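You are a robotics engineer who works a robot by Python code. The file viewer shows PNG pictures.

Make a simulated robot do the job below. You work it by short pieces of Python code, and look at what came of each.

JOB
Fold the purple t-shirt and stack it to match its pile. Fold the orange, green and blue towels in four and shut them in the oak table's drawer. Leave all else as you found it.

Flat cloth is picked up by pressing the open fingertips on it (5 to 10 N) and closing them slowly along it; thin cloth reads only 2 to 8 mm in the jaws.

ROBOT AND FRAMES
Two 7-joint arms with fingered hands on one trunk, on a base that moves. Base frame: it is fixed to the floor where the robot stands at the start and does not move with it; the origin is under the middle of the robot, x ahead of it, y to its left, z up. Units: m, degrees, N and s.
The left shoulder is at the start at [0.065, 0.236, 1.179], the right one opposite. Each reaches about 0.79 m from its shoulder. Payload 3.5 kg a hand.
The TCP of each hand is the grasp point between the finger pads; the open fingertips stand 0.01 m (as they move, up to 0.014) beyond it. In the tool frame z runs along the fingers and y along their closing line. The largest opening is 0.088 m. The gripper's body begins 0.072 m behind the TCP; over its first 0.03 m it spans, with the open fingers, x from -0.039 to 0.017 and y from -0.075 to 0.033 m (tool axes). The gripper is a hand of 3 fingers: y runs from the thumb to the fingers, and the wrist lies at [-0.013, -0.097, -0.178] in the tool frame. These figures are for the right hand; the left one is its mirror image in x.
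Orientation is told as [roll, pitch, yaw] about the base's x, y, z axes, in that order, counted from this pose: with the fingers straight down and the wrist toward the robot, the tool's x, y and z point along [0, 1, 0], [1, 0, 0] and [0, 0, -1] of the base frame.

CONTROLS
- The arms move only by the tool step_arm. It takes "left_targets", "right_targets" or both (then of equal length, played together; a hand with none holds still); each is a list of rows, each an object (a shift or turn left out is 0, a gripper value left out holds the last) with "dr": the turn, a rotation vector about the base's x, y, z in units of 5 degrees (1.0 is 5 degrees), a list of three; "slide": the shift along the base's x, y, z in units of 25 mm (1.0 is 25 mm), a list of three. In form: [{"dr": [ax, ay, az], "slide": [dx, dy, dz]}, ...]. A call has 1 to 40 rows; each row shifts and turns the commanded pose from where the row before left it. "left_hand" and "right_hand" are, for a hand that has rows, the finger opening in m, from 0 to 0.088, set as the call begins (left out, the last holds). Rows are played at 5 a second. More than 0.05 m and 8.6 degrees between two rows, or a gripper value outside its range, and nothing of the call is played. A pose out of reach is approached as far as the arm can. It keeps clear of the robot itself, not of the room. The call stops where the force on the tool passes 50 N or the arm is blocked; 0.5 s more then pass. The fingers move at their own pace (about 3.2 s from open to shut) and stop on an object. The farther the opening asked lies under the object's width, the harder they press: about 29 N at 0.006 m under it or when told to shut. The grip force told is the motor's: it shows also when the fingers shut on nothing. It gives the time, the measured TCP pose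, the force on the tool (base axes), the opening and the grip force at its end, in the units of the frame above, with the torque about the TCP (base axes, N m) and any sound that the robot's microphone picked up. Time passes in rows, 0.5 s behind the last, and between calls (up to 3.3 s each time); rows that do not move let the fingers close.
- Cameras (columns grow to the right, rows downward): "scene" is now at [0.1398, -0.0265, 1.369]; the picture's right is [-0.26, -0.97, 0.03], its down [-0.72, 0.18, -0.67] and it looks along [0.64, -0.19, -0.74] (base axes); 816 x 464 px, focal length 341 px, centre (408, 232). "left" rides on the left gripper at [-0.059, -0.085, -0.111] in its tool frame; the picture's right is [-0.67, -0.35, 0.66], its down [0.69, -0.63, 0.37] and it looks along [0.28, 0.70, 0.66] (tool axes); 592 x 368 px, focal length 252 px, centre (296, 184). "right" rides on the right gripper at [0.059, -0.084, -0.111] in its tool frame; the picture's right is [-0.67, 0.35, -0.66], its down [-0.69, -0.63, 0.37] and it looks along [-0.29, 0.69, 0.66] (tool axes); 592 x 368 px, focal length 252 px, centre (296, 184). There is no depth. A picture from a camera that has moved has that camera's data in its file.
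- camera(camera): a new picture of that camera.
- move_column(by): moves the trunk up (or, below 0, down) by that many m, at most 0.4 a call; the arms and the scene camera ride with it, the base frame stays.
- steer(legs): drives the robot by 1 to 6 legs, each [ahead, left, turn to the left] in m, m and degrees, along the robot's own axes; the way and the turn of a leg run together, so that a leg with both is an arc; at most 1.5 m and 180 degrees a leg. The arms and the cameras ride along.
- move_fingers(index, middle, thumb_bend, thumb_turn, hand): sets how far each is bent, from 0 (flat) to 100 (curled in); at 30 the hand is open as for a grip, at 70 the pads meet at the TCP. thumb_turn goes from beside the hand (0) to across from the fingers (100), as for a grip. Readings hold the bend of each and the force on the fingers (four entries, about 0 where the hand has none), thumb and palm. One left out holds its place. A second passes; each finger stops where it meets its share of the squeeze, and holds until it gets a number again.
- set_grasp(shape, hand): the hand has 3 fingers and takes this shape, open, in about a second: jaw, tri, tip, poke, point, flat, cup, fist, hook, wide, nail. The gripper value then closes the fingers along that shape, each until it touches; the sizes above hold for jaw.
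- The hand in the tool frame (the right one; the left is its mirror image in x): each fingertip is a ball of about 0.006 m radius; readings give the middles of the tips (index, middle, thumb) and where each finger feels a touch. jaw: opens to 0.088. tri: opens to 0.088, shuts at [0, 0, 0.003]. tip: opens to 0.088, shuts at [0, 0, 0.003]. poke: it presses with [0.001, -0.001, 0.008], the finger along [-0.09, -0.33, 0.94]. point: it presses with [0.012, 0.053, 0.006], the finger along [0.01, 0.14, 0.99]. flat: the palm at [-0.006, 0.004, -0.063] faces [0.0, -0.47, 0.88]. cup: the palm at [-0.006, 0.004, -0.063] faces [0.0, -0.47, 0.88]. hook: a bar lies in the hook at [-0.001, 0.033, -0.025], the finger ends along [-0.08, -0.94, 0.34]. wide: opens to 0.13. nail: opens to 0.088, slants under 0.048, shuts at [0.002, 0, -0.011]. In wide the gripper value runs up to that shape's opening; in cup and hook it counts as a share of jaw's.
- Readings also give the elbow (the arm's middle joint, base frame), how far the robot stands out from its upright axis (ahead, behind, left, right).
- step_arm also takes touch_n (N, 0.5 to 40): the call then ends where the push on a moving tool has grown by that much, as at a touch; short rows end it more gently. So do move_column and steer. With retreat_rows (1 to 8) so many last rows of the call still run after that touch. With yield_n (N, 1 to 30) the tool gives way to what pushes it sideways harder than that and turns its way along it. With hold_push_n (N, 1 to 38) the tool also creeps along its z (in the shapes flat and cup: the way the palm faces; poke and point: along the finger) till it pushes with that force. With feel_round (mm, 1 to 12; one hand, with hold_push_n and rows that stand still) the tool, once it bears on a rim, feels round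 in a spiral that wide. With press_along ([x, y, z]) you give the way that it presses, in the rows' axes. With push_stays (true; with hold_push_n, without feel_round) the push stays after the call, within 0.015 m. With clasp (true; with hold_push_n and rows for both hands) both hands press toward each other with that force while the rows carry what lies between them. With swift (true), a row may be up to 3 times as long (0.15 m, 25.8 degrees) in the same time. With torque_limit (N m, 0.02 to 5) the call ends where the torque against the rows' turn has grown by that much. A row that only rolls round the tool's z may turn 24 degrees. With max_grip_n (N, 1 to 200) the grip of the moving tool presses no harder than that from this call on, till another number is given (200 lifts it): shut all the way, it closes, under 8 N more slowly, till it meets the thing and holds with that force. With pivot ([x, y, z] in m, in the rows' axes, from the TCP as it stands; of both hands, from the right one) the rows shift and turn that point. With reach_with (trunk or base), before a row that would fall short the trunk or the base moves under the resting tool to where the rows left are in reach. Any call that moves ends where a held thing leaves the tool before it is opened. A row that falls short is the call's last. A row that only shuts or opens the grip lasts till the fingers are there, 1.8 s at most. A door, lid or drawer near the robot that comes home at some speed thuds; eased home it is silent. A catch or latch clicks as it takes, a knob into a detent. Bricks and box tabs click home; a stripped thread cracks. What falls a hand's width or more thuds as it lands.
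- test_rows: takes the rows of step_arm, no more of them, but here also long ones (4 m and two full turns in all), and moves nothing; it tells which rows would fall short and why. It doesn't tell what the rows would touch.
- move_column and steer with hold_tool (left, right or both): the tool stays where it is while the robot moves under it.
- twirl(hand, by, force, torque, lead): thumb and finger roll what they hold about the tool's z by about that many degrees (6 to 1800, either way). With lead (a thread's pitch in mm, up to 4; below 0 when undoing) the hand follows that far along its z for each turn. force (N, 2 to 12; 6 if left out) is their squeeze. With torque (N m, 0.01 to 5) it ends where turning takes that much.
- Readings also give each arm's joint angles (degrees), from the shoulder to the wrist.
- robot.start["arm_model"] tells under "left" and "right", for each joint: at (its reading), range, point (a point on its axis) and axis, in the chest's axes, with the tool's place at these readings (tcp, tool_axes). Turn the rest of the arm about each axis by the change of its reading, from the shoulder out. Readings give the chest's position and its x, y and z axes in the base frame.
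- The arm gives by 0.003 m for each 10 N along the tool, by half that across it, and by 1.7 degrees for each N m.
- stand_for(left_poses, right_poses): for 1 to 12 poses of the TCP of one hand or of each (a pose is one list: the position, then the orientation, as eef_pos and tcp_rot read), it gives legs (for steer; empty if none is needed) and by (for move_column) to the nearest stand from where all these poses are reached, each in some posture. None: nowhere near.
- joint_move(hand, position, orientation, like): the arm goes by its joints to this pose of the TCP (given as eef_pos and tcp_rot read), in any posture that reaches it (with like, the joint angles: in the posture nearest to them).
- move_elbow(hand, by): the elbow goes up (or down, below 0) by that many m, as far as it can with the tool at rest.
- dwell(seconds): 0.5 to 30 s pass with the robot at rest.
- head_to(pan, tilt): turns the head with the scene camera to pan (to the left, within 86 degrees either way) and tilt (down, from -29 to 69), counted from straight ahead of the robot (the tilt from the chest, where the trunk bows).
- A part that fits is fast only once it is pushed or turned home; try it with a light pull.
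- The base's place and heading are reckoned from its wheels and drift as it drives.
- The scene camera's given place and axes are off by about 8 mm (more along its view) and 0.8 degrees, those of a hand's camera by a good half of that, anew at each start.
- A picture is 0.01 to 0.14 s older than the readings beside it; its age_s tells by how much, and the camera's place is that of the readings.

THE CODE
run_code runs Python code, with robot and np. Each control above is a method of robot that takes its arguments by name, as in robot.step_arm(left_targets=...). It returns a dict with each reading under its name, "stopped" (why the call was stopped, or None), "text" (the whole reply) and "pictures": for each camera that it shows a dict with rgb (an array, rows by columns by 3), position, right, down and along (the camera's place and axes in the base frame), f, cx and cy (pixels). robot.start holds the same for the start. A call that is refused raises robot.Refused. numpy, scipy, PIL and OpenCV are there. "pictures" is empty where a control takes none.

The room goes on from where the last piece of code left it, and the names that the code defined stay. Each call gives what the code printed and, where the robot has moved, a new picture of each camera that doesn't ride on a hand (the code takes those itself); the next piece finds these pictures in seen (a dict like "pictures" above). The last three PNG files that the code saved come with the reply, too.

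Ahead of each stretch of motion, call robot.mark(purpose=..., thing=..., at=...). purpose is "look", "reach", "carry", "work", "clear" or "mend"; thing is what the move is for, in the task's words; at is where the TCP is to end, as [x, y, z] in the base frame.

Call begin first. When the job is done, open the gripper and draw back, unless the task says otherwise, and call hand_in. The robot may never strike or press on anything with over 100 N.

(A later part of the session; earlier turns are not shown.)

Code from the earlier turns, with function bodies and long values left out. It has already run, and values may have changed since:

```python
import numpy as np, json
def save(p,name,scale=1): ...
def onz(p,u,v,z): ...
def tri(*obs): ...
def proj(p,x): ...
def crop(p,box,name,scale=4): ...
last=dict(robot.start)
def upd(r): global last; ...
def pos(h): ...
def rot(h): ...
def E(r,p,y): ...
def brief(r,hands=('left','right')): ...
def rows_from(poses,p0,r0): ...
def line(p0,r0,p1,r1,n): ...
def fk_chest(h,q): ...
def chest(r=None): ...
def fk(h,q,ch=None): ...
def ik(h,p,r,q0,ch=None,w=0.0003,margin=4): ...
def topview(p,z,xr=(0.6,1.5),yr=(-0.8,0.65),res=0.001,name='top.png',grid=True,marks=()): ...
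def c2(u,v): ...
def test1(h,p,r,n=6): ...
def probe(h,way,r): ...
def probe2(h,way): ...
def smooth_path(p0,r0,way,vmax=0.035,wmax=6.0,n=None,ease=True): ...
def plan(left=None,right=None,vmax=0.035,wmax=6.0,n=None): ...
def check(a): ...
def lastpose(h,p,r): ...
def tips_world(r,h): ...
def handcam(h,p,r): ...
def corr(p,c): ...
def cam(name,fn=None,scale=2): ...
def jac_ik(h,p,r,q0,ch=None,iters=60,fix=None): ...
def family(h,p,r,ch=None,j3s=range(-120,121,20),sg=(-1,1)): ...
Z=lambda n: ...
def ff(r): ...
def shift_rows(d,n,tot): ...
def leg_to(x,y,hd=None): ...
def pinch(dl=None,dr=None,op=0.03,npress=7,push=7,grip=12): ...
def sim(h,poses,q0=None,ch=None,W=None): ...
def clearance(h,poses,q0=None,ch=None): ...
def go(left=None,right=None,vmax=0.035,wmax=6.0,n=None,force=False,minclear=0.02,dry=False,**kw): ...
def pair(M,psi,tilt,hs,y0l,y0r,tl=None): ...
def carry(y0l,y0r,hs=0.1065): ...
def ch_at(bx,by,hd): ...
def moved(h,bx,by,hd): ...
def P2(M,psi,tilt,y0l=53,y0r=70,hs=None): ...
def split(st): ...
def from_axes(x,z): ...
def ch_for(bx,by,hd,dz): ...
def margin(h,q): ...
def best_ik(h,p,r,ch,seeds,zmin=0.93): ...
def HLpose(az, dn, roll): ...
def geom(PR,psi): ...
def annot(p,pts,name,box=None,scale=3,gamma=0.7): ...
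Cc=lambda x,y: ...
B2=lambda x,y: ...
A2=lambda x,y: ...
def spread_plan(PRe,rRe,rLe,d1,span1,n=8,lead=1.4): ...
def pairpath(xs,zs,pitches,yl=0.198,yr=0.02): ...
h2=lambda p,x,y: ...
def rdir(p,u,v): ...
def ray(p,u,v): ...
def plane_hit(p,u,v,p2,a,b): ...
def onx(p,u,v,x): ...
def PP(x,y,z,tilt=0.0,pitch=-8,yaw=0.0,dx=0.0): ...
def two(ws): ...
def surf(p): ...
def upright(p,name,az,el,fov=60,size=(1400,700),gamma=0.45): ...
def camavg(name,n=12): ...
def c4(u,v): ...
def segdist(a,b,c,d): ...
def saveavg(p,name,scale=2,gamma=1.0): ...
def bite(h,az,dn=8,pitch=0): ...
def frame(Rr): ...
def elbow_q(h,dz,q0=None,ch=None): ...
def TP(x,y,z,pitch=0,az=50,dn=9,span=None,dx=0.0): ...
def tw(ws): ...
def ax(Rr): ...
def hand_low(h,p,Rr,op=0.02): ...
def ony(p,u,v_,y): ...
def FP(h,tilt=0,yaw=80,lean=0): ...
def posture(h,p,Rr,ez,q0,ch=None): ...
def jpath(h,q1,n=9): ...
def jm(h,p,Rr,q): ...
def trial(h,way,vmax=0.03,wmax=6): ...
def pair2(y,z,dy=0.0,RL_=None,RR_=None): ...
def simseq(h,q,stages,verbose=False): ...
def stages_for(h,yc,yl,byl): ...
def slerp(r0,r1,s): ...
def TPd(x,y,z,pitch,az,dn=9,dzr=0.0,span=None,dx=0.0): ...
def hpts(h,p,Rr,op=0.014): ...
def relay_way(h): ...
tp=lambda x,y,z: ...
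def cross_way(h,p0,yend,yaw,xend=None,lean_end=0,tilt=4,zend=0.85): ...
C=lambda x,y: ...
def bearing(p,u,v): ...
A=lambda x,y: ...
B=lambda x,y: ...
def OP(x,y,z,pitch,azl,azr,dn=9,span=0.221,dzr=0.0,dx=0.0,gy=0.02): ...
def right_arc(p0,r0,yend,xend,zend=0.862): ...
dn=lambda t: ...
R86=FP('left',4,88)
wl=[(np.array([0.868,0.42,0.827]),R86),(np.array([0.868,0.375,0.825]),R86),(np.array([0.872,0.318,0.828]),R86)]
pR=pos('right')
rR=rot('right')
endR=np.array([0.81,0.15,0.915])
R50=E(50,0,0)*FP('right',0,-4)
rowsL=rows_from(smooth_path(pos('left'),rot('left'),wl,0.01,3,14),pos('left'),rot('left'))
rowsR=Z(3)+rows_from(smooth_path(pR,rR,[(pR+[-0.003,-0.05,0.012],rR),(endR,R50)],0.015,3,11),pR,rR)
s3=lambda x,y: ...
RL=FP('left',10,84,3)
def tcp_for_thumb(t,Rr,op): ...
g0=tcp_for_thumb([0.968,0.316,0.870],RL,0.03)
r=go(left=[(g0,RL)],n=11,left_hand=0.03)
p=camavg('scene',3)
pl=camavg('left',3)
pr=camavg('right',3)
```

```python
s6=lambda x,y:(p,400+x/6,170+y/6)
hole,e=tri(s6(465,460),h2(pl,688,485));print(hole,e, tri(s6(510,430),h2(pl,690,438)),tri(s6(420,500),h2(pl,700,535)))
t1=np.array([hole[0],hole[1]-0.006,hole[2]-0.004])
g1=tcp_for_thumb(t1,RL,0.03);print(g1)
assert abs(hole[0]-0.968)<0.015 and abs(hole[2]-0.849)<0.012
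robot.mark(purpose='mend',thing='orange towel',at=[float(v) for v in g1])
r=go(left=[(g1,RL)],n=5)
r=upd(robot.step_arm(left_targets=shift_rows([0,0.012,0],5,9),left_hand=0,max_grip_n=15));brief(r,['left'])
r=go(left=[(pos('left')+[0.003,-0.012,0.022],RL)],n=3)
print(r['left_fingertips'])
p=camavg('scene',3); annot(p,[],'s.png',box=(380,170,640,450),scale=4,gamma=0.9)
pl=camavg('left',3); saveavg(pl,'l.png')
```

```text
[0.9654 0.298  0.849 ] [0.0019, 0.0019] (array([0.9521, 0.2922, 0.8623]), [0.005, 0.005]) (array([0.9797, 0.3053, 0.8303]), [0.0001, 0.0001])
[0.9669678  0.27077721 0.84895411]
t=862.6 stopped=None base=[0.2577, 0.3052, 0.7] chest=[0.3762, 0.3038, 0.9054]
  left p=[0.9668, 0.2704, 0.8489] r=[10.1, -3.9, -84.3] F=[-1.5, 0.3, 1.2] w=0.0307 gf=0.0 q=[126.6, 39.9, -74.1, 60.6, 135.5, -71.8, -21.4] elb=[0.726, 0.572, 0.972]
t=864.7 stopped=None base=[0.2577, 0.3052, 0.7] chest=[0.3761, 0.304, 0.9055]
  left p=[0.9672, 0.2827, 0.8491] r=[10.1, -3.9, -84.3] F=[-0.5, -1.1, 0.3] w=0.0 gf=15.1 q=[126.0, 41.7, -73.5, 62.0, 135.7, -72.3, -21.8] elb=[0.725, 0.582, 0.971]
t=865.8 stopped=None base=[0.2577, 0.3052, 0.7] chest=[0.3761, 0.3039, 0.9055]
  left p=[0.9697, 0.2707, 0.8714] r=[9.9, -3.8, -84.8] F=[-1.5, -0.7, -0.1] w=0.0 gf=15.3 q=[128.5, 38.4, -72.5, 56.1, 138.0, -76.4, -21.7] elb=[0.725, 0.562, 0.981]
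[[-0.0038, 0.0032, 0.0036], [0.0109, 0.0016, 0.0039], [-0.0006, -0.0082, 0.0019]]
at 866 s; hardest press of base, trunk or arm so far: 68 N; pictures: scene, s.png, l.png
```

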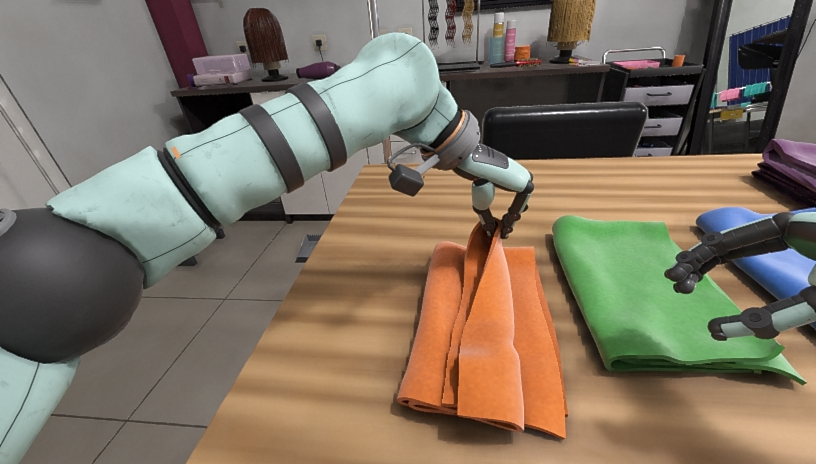

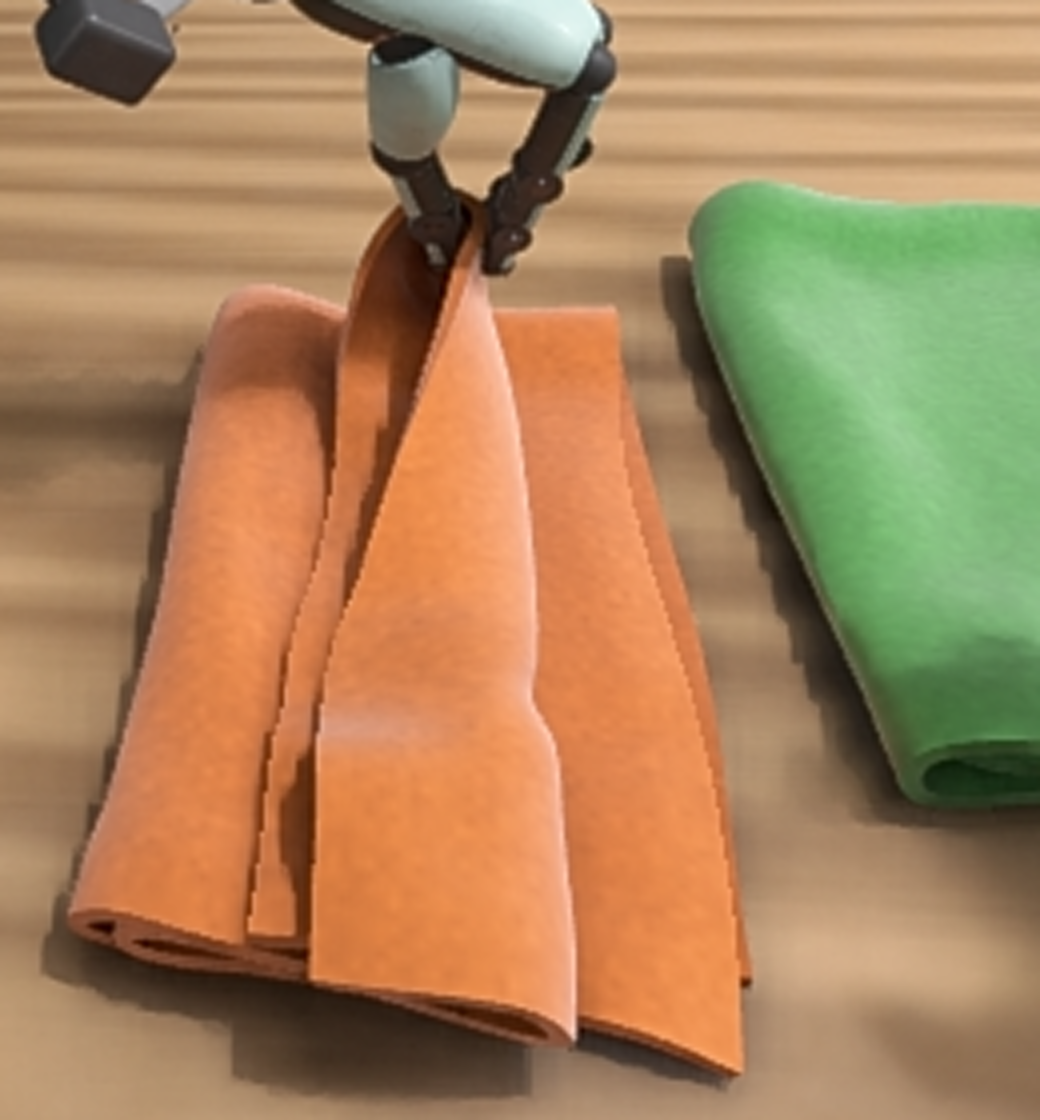

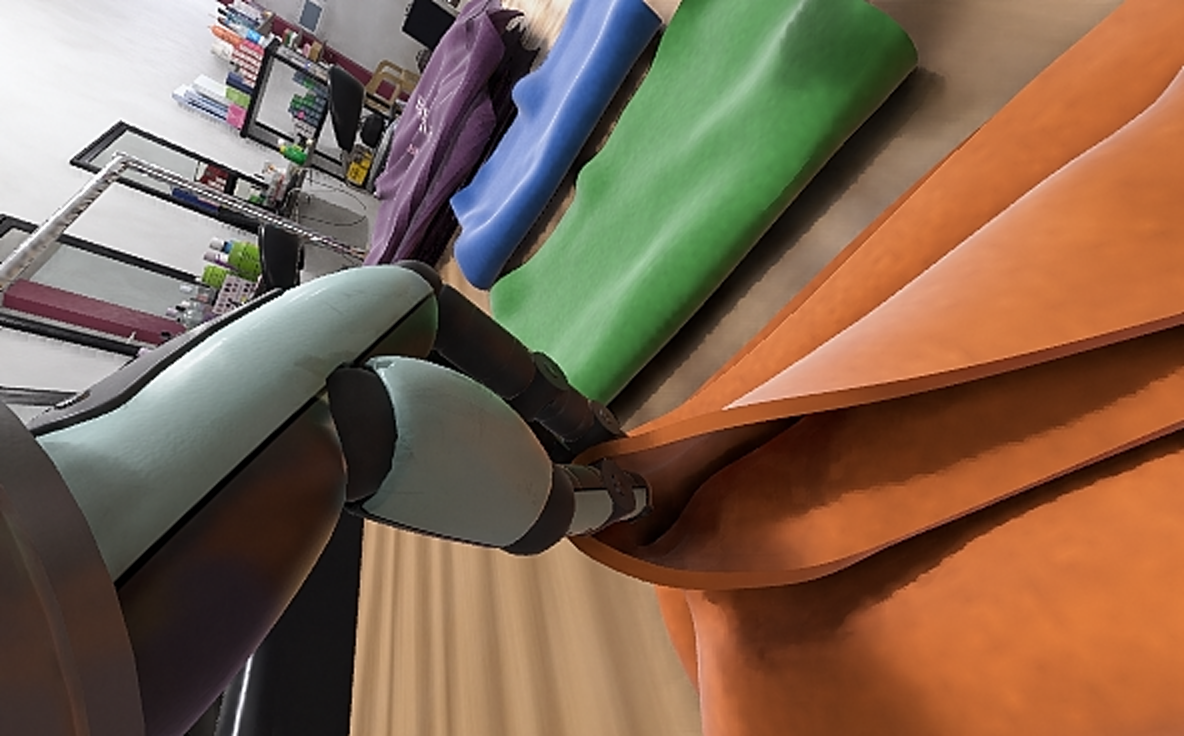

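```python
Rend=FP('left',12,84,-12)
w=[(np.array([0.982,0.25,0.864]),FP('left',11,84,-4)),(np.array([0.993,0.228,0.836]),Rend)]
robot.mark(purpose='mend',thing='orange towel',at=[float(v) for v in w[-1][0]])
r=go(left=w,vmax=0.01,wmax=3)
p=camavg('scene',3); annot(p,[],'s.png',box=(380,170,640,450),scale=4,gamma=0.9)
pl=camavg('left',3); pr=camavg('right',3); saveavg(pl,'l.png');annot(pr,[],'r.png',box=(70,90,370,350),scale=4,gamma=0.9)
```

```text
left hand would fall short: row 9 (row 9: the arm is stretched; short by 0.005 m and 1.0 degrees; no clear posture reaches the last pose from here; it does with the base 0.1 m ahead and 0.0 to the left; it does with the tool turned by [-9.0, -11.0, -4.0] degrees about the base axes; with reach_with the robot looks for a place from which the rows are in reach)
left fingertips at the last pose, as now bent (base frame): [[0.99, 0.226, 0.83], [1.004, 0.229, 0.834], [0.992, 0.236, 0.834]]
Traceback (most recent call last):
  File "code330", line 4, in <module>
    r=go(left=w,vmax=0.01,wmax=3)
  File "code55", line 26, in go
    if not ok and not force: raise RuntimeError('not in reach or not clear')
                             ^^^^^^^^^^^^^^^^^^^^^^^^^^^^^^^^^^^^^^^^^^^^^^^
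RuntimeError: not in reach or not clear
at 866 s; hardest press of base, trunk or arm so far: 68 N; pictures: scene
```

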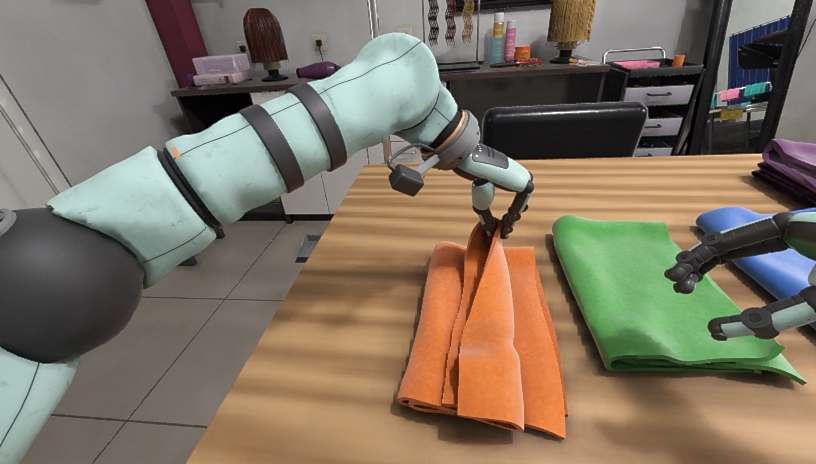

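```python
Rend=FP('left',17,84,-6)
w=[(np.array([0.982,0.25,0.864]),FP('left',14,84,-1)),(np.array([0.993,0.228,0.836]),Rend)]
robot.mark(purpose='mend',thing='orange towel',at=[float(v) for v in w[-1][0]])
r=go(left=w,vmax=0.01,wmax=3)
p=camavg('scene',3); annot(p,[],'s.png',box=(380,170,640,450),scale=4,gamma=0.9)
pl=camavg('left',3); pr=camavg('right',3); saveavg(pl,'l.png');annot(pr,[],'r.png',box=(70,90,370,350),scale=4,gamma=0.9)
```

```text
t=868.5 stopped=None base=[0.2577, 0.3052, 0.7] chest=[0.3761, 0.3037, 0.9055]
  left p=[0.9929, 0.228, 0.836] r=[16.8, 3.7, -82.6] F=[-2.3, -1.3, -0.5] w=0.0 gf=15.2 q=[130.4, 26.4, -77.0, 45.2, 127.9, -73.5, -22.1] elb=[0.725, 0.498, 0.974]
at 869 s; hardest press of base, trunk or arm so far: 68 N; pictures: scene, s.png, l.png, r.png
```

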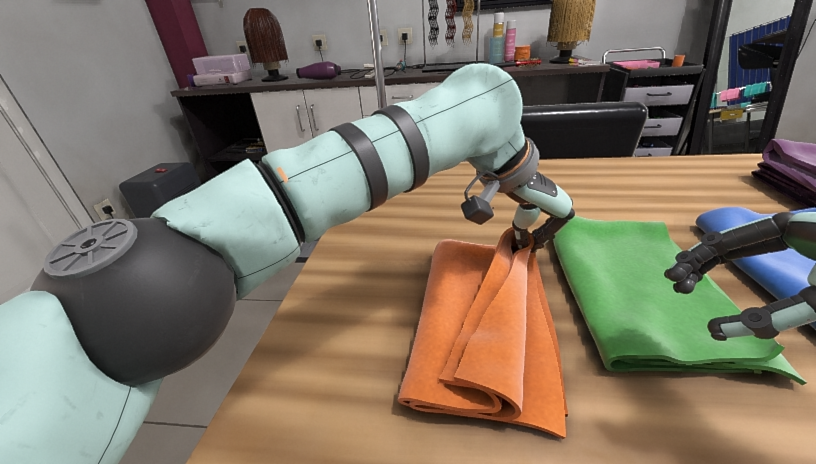

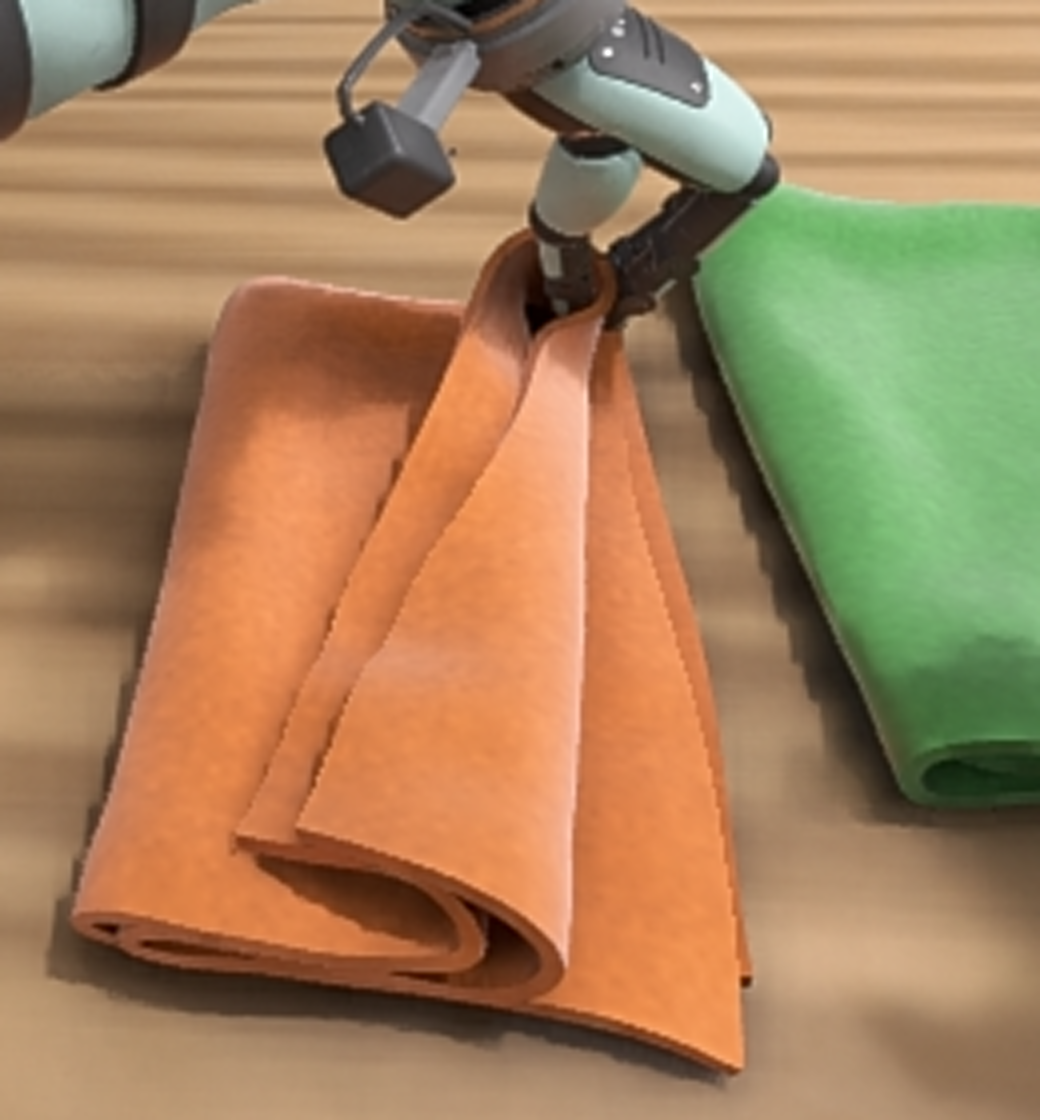

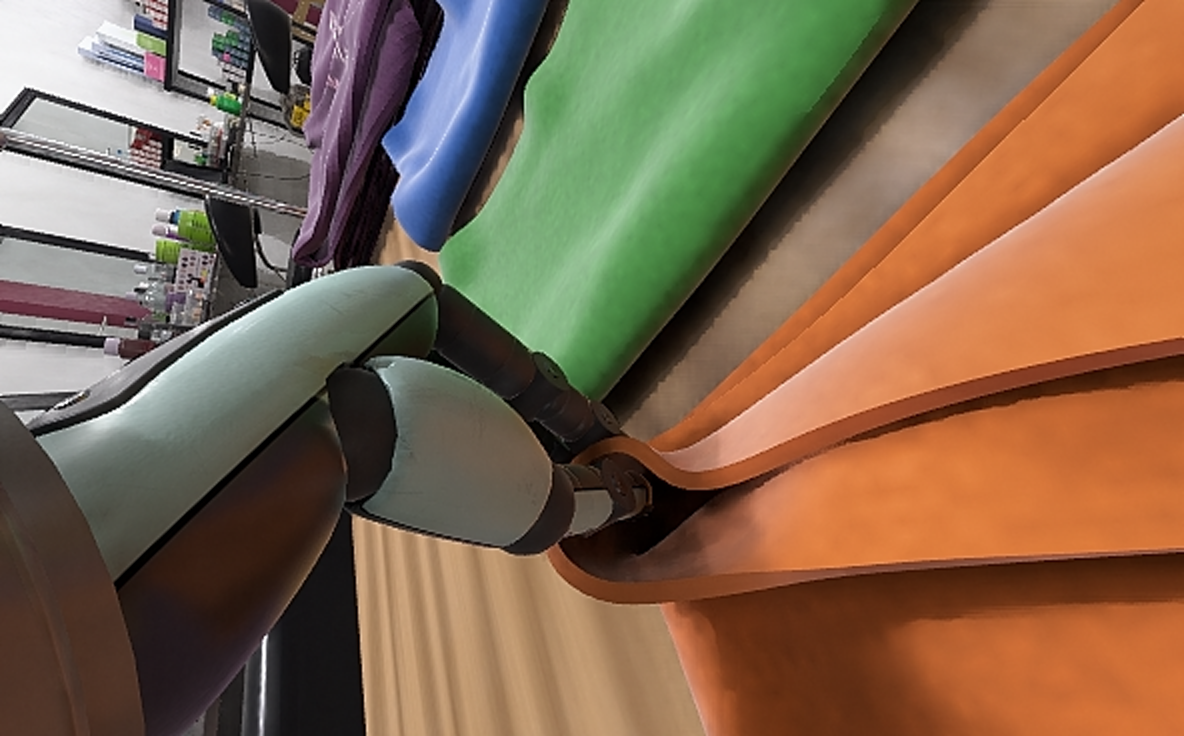

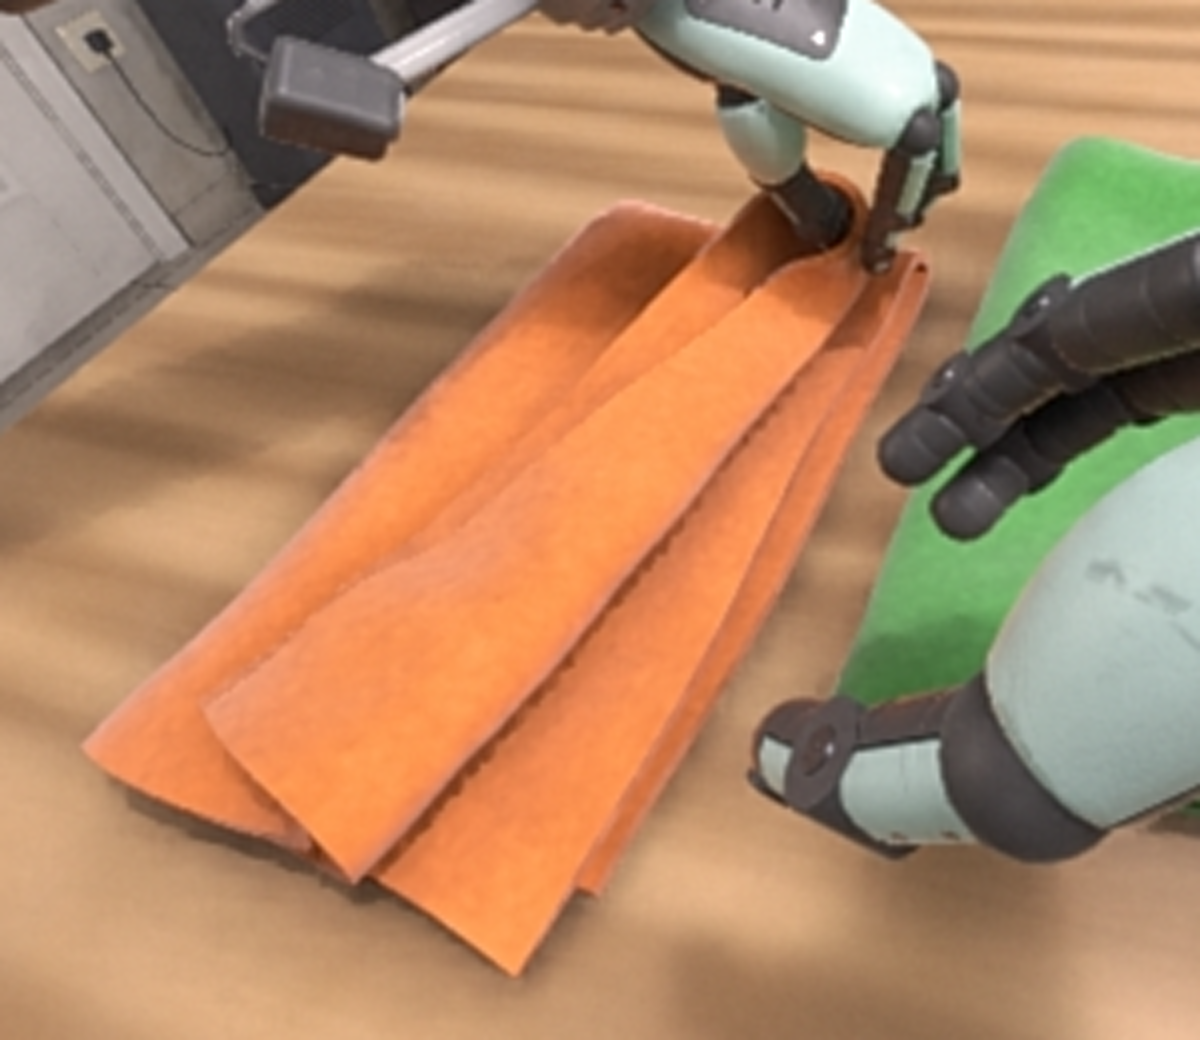

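```python
s4=lambda x,y:(p,380+x/4,170+y/4); r4=lambda x,y:(pr,70+x/4,90+y/4)
print('inner tip',tri(s4(298,828),r4(205,712)),'inner bend',tri(s4(565,965),r4(362,878)))
for x in (0.785,0.795,0.805):
    print(x,[onx(*s4(u,v),x).round(3).tolist() for u,v in ((235,838),(350,862),(440,895),(465,935),(400,955),(400,915))])
for nm,Rr in (('a',FP('right',35,0)),('b',E(20,0,0)*FP('right',35,-5)),('c',E(35,0,0)*FP('right',35,-12))):
    g=tcp_for_thumb([0.803,0.303,0.831],Rr,0.03)
    way=[(g+[-0.04,-0.02,0.035],Rr),(g+[-0.025,0,0.006],Rr),(g,Rr)]
    Re=E(75,0,0)*FP('right',25,-15)
    way2=[(np.array([0.805,0.275,0.868]),slerp(Rr,Re,0.5)),(np.array([0.80,0.232,0.85]),Re)]
    print(nm,g.round(3),trial('right',way+way2))
    for x in simseq('right',np.array(last['right_joint angles']),[(None,pos('right'),rot('right'),way),(None,g,Rr,way2)]): print('   ',x)
    print('   low',hpts('right',g,Rr,0.03)[:,2].min().round(3),hpts('right',*way2[-1],0.0)[:,2].min().round(3))
```

```text
inner tip (array([0.7871, 0.3217, 0.8397]), [0.0001, 0.0001]) inner bend (array([0.7694, 0.2686, 0.8261]), [0.001, 0.001])
0.785 [[0.785, 0.335, 0.838], [0.785, 0.311, 0.832], [0.785, 0.292, 0.824], [0.785, 0.286, 0.81], [0.785, 0.299, 0.801], [0.785, 0.3, 0.815]]
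0.795 [[0.795, 0.336, 0.823], [0.795, 0.31, 0.818], [0.795, 0.291, 0.808], [0.795, 0.284, 0.794], [0.795, 0.298, 0.784], [0.795, 0.299, 0.8]]
0.805 [[0.805, 0.337, 0.809], [0.805, 0.31, 0.803], [0.805, 0.289, 0.793], [0.805, 0.282, 0.778], [0.805, 0.297, 0.768], [0.805, 0.298, 0.784]]
a [0.819 0.303 0.845] right hand would fall short: row 26, 27, 28, 29, 30, 31, 32 (row 26: joint 4 at its end (1 is at the shoulder); short by 0.003 m and 3.0 degrees; another posture of the arm reaches the last pose; with reach_with the robot looks fo
    (np.float64(0.071), 0, np.float64(0.001), array([ 132.,   45.,  -85.,  132.,   87., -136.,  163.]), array([0.723, 0.023, 0.999]))
    (np.float64(-0.117), 0, np.float64(0.0182), array([  54.,   11.,   -0.,  144.,   56., -113.,  131.]), array([0.581, 0.055, 0.627]))
   low 0.861 0.825
b [0.819 0.296 0.844] right hand would fall short: row 5, 6, 7, 8 (row 5: joint 4 at its end (1 is at the shoulder); short by 0.012 m and 5.0 degrees; another posture of the arm reaches the last pose; with reach_with the robot looks for a place from wh
    (np.float64(-0.046), 0, np.float64(0.0103), array([  96.,   37.,  -52.,  135.,   77., -158.,  167.]), array([0.724, 0.01 , 0.82 ]))
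    (np.float64(-0.116), 0, np.float64(0.0182), array([  54.,   11.,    0.,  144.,   56., -113.,  131.]), array([0.581, 0.055, 0.627]))
   low 0.846 0.825
c [0.819 0.291 0.84 ] right hand would fall short: row 4, 5, 6, 7 (row 4: joint 4 at its end (1 is at the shoulder); short by 0.015 m and 5.0 degrees; another posture of the arm reaches the last pose; with reach_with the robot looks for a place from wh
    (np.float64(-0.13), 0, np.float64(0.0219), array([  85.,   32.,  -43.,  137.,   66., -154.,  170.]), array([0.702, 0.015, 0.761]))
    (np.float64(-0.137), 0, np.float64(0.0182), array([  54.,   11.,    0.,  144.,   56., -113.,  131.]), array([0.581, 0.055, 0.627]))
   low 0.837 0.825
at 869 s; hardest press of base, trunk or arm so far: 68 N; pictures: scene
```

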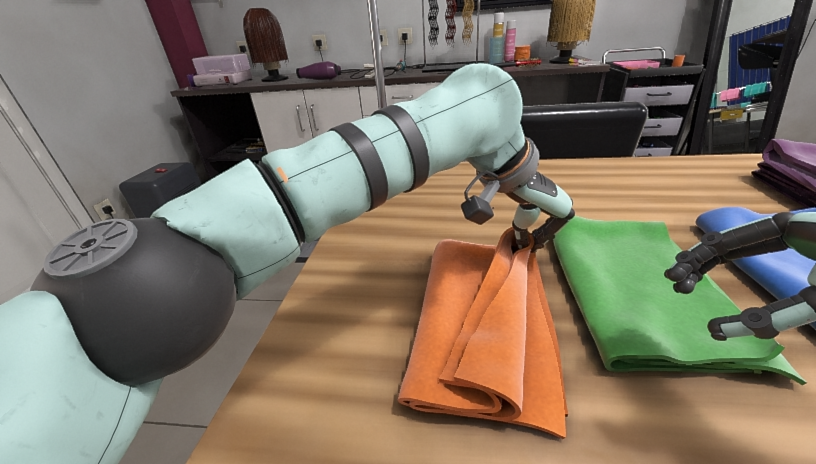

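```python
for tl,yw in ((30,5),(28,12),(25,5)):
    Rr=FP('right',tl,yw);T=lambda *t:(tcp_for_thumb(t,Rr,0.05),Rr)
    way=[T(0.755,0.25,0.87),T(0.757,0.302,0.836),T(0.797,0.303,0.830)]
    way2=[T(0.80,0.25,0.832),T(0.80,0.2,0.831)]
    print(tl,yw,trial('right',way+way2))
    for x in simseq('right',np.array(last['right_joint angles']),[(None,pos('right'),rot('right'),way),(None,*way[-1],way2)]): print('   ',x)
```

```text
30 5 every row is in reach
    (np.float64(0.042), 0, np.float64(0.0009), array([ 112.,   42.,  -62.,  129.,   87., -146.,  145.]), array([0.736, 0.014, 0.906]))
    (np.float64(0.027), 2, np.float64(0.0), array([ 100.,   62.,  -50.,  142.,   79., -130.,  127.]), array([ 0.69 , -0.096,  0.891]))
28 12 every row is in reach
    (np.float64(0.106), 0, np.float64(0.0001), array([ 129.,   49.,  -78.,  130.,   80., -118.,  135.]), array([ 0.72 , -0.002,  0.989]))
    (np.float64(0.107), 3, np.float64(0.0), array([ 121.,   72.,  -73.,  141.,   73., -105.,  120.]), array([ 0.666, -0.113,  0.977]))
25 5 every row is in reach
    (np.float64(0.112), 2, np.float64(0.0002), array([ 131.,   49.,  -80.,  128.,   87., -121.,  143.]), array([0.719, 0.005, 1.   ]))
    (np.float64(0.113), 4, np.float64(0.0), array([ 123.,   71.,  -75.,  140.,   80., -110.,  129.]), array([ 0.67 , -0.105,  0.984]))
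at 869 s; hardest press of base, trunk or arm so far: 68 N; pictures: scene
```

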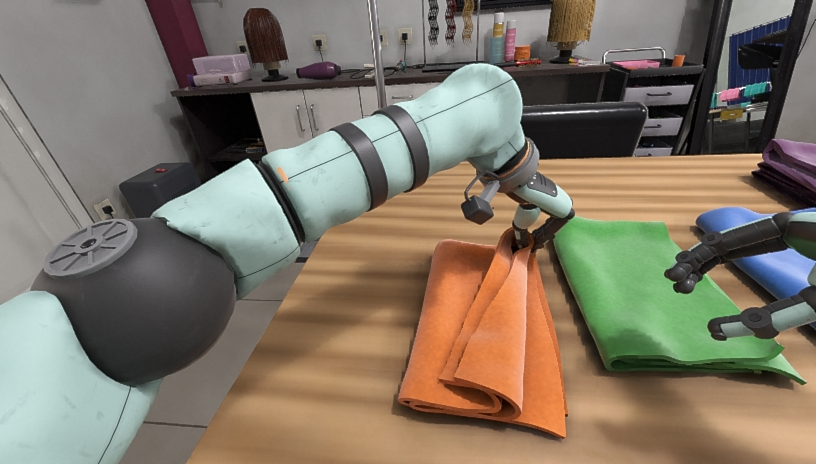

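```python
RH=FP('right',28,12);T=lambda *t:(tcp_for_thumb(t,RH,0.05),RH)
way=[T(0.755,0.25,0.872),T(0.757,0.302,0.836)]
robot.mark(purpose='mend',thing='orange towel',at=[float(v) for v in way[-1][0]])
r=go(right=way,vmax=0.02,wmax=5,right_hand=0.05)
print(tips_world(r,'right').round(3))
p=camavg('scene',3); saveavg(p,'s.png')
pr=camavg('right',3); annot(pr,[[0.775,0.303,0.83],[0.797,0.303,0.83]],'r.png',scale=2,gamma=0.9)
```

```text
t=872.9 stopped=None base=[0.2577, 0.3052, 0.7] chest=[0.3758, 0.3046, 0.9065]
  right p=[0.7827, 0.3089, 0.8527] r=[-6.2, -27.4, 13.6] F=[0.8, 1.1, 1.6] w=0.0492 gf=0.1 q=[136.3, 48.2, -81.4, 135.9, 89.8, -123.8, 146.4] elb=[0.707, 0.011, 1.026]
[[0.81  0.321 0.864]
 [0.813 0.307 0.865]
 [0.758 0.302 0.836]]
at 873 s; hardest press of base, trunk or arm so far: 68 N; pictures: scene, s.png, r.png
```

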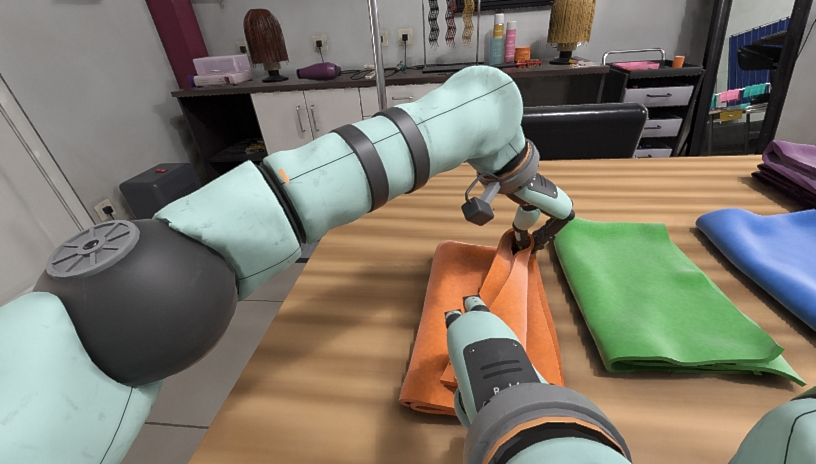

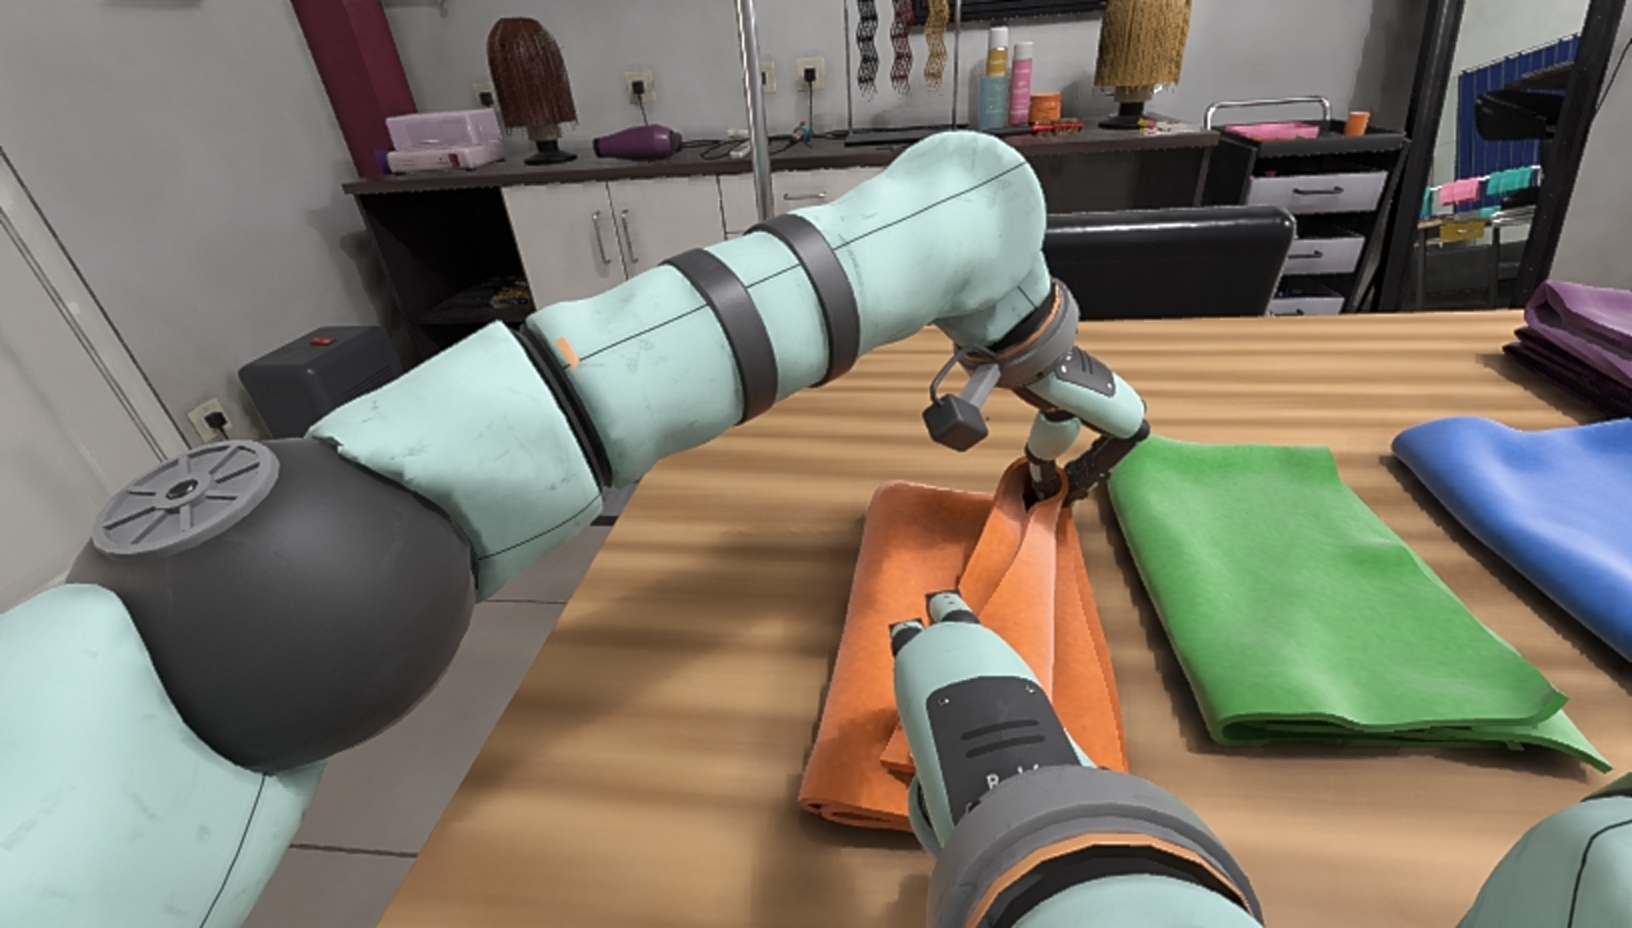

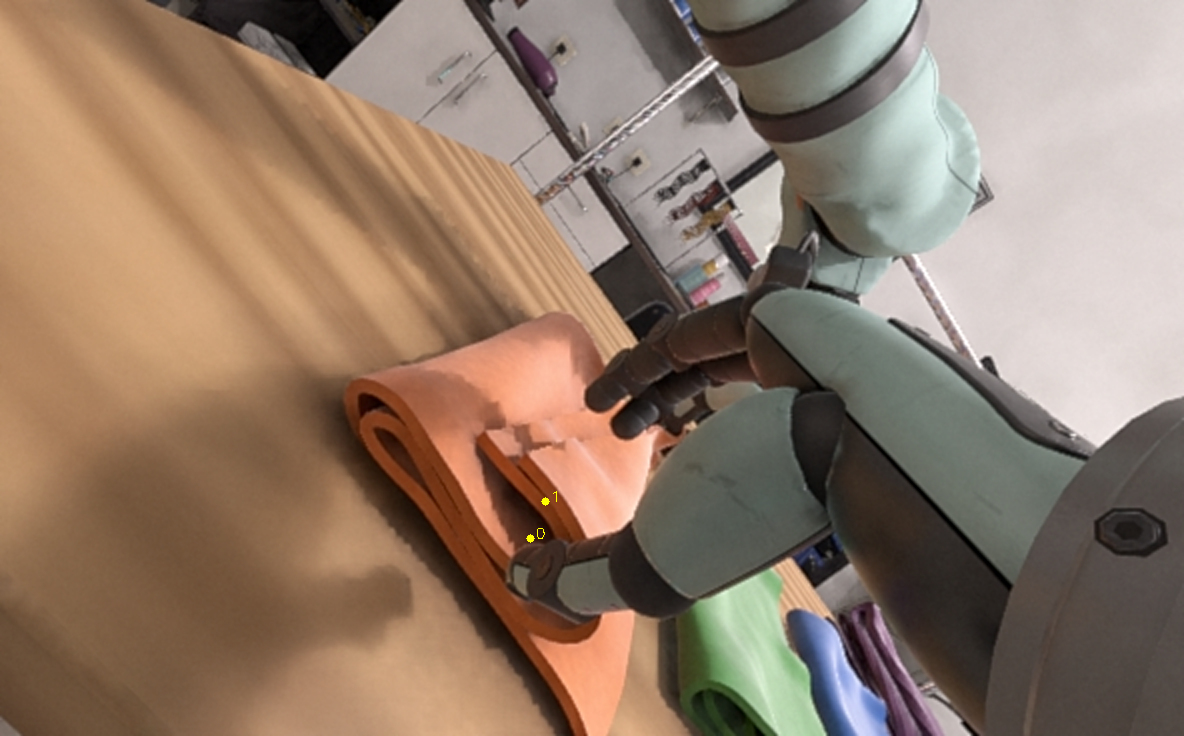

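```python
print(proj(pr,tips_world(r,'right')[2])[:2])
for x in (0.772,0.78,0.788):
    print(x,'under',[onx(pr,u/2,v/2,x).round(3).tolist() for u,v in ((478,440),(520,492),(550,530))],'flap',[onx(pr,u/2,v/2,x).round(3).tolist() for u,v in ((450,480),(480,525),(505,555))])
print(tri(h2(pr,478,438),h2(p,880,762)))
annot(pr,[],'r.png',box=(160,170,340,340),scale=6,gamma=0.7)
```

```text
[267.64601081 283.59034173]
0.772 under [[0.772, 0.337, 0.838], [0.772, 0.318, 0.838], [0.772, 0.303, 0.838]] flap [[0.772, 0.332, 0.823], [0.772, 0.316, 0.822], [0.772, 0.304, 0.822]]
0.78 under [[0.78, 0.336, 0.834], [0.78, 0.315, 0.834], [0.78, 0.3, 0.834]] flap [[0.78, 0.33, 0.818], [0.78, 0.313, 0.816], [0.78, 0.301, 0.816]]
0.788 under [[0.788, 0.335, 0.829], [0.788, 0.313, 0.829], [0.788, 0.297, 0.829]] flap [[0.788, 0.329, 0.812], [0.788, 0.311, 0.811], [0.788, 0.298, 0.811]]
(array([0.7911, 0.335 , 0.828 ]), [0.0002, 0.0002])
at 873 s; hardest press of base, trunk or arm so far: 68 N; pictures: r.png
```

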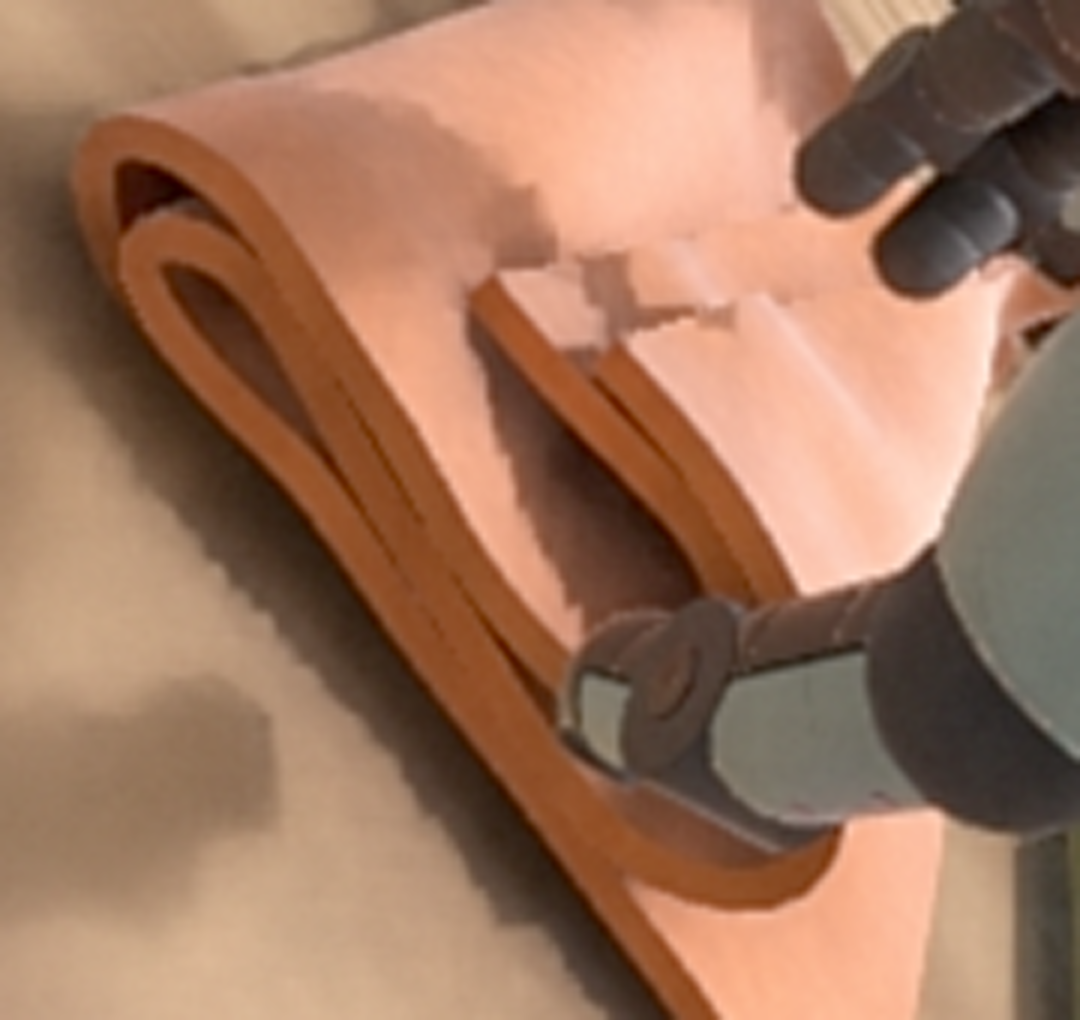

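```python
way=[T(0.768,0.300,0.827),T(0.785,0.299,0.826),T(0.803,0.297,0.826)]
robot.mark(purpose='mend',thing='orange towel',at=[float(v) for v in way[-1][0]])
r=go(right=way,vmax=0.007,wmax=5)
print(tips_world(r,'right').round(3))
pr=camavg('right',3); annot(pr,[],'r.png',box=(130,130,380,368),scale=4,gamma=0.7)
pl=camavg('left',3); saveavg(pl,'l.png')
```

```text
t=875.3 stopped=None base=[0.2577, 0.3052, 0.7] chest=[0.376, 0.3045, 0.9064]
  right p=[0.8291, 0.3033, 0.8425] r=[-6.1, -27.4, 13.6] F=[-0.7, 0.6, 0.8] w=0.0496 gf=0.1 q=[129.1, 50.8, -79.7, 129.9, 78.6, -115.7, 133.5] elb=[0.713, -0.009, 0.994]
[[0.856 0.315 0.854]
 [0.859 0.301 0.855]
 [0.803 0.297 0.825]]
at 875 s; hardest press of base, trunk or arm so far: 68 N; pictures: scene, r.png, l.png
```

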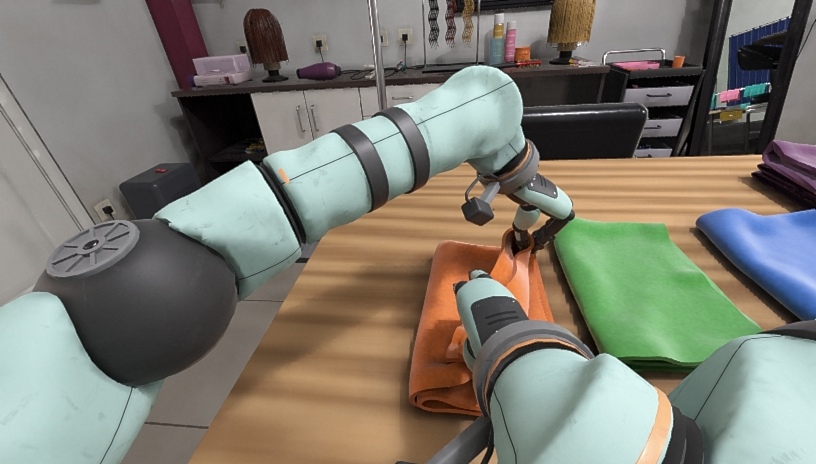

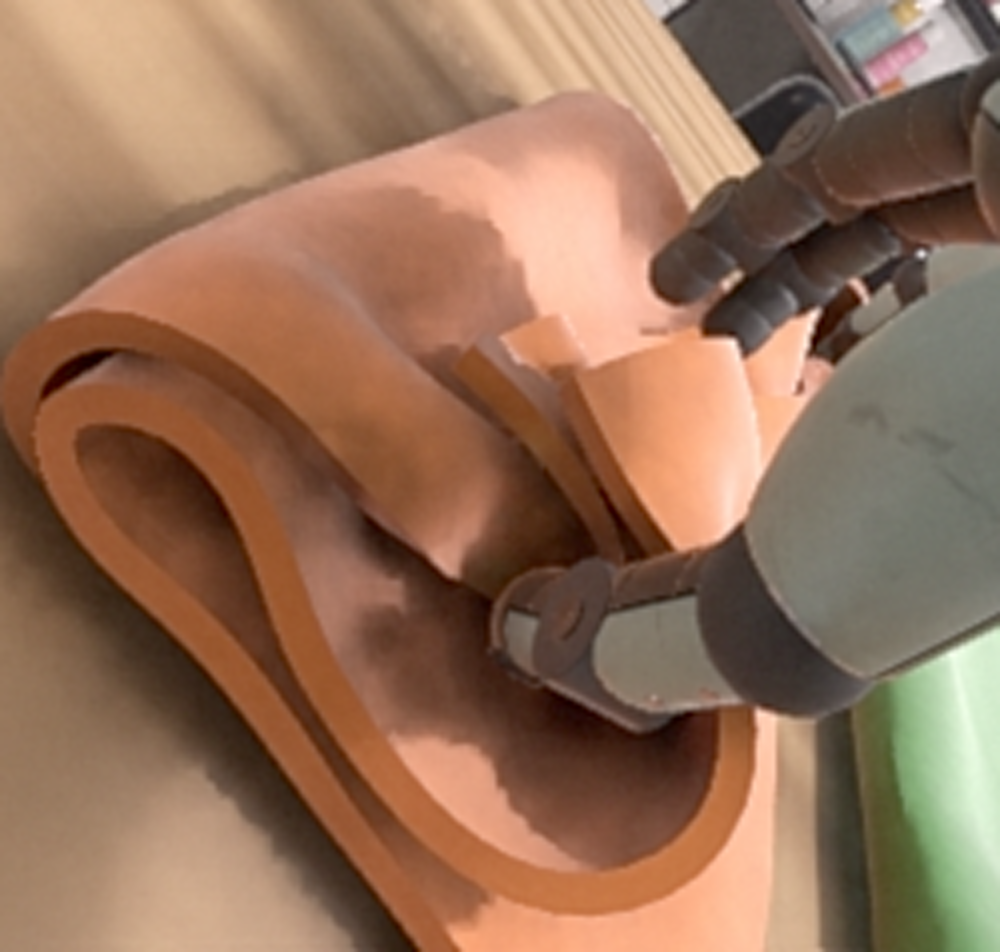

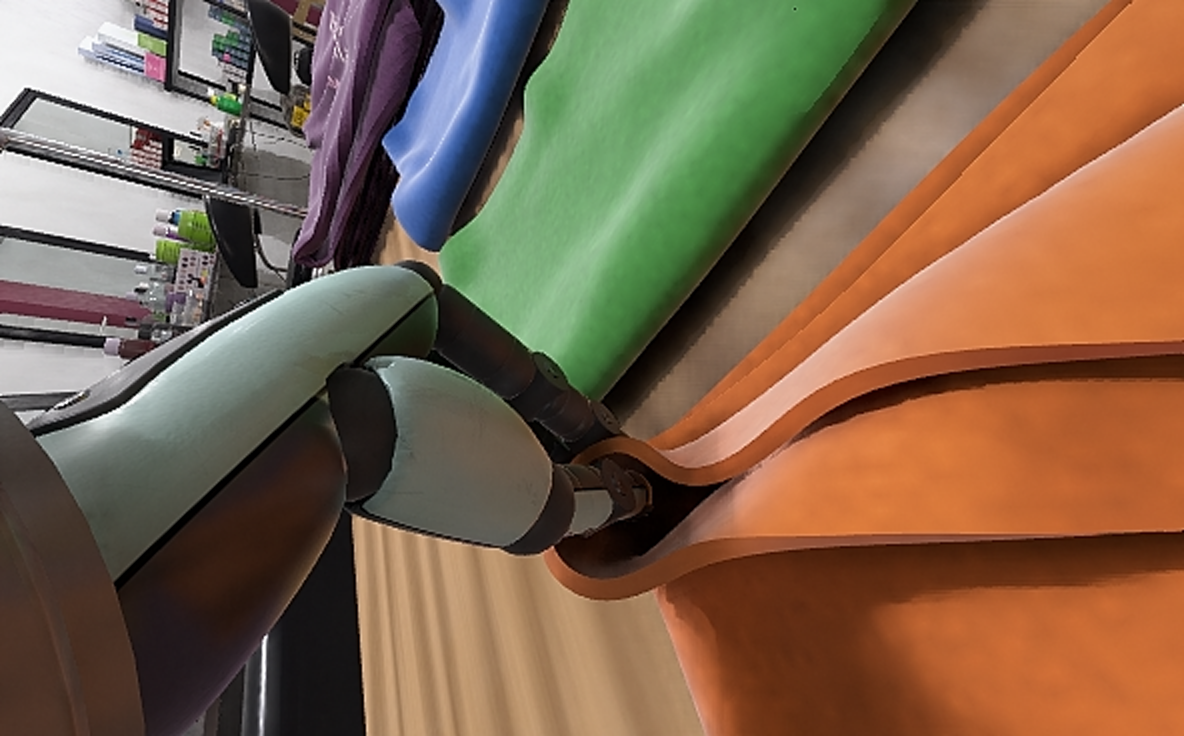

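```python
ps=camavg('scene',3)
q4=lambda x,y:(pr,130+x/4,130+y/4)
print('outer tip',tri(q4(462,358),(ps,446.5,359)))
for x in (0.80,0.81,0.82):
    print(x,'low',[onx(*q4(u,v),x).round(3).tolist() for u,v in ((300,430),(370,505),(470,585))],'up',[onx(*q4(u,v),x).round(3).tolist() for u,v in ((462,375),(540,465),(595,550))])
print('inner',[onx(*q4(u,v),0.772).round(3).tolist() for u,v in ((330,650),(450,830),(600,868),(715,740))])
t=tips_world(r,'right')[2];print((np.array(proj(pr,t)[:2])-130)*4)
annot(ps,[],'s.png',box=(390,270,560,430),scale=6,gamma=0.7)
```

```text
outer tip (array([0.8079, 0.3304, 0.8368]), [0.0005, 0.0005])
0.8 low [[0.8, 0.336, 0.818], [0.8, 0.323, 0.819], [0.8, 0.307, 0.823]] up [[0.8, 0.33, 0.84], [0.8, 0.316, 0.841], [0.8, 0.303, 0.839]]
0.81 low [[0.81, 0.335, 0.81], [0.81, 0.321, 0.811], [0.81, 0.304, 0.815]] up [[0.81, 0.329, 0.834], [0.81, 0.313, 0.835], [0.81, 0.299, 0.834]]
0.82 low [[0.82, 0.334, 0.803], [0.82, 0.319, 0.804], [0.82, 0.3, 0.808]] up [[0.82, 0.327, 0.829], [0.82, 0.31, 0.83], [0.82, 0.295, 0.828]]
inner [[0.772, 0.32, 0.826], [0.772, 0.297, 0.822], [0.772, 0.285, 0.833], [0.772, 0.292, 0.852]]
[537.90846221 623.95851598]
at 875 s; hardest press of base, trunk or arm so far: 68 N; pictures: s.png
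```

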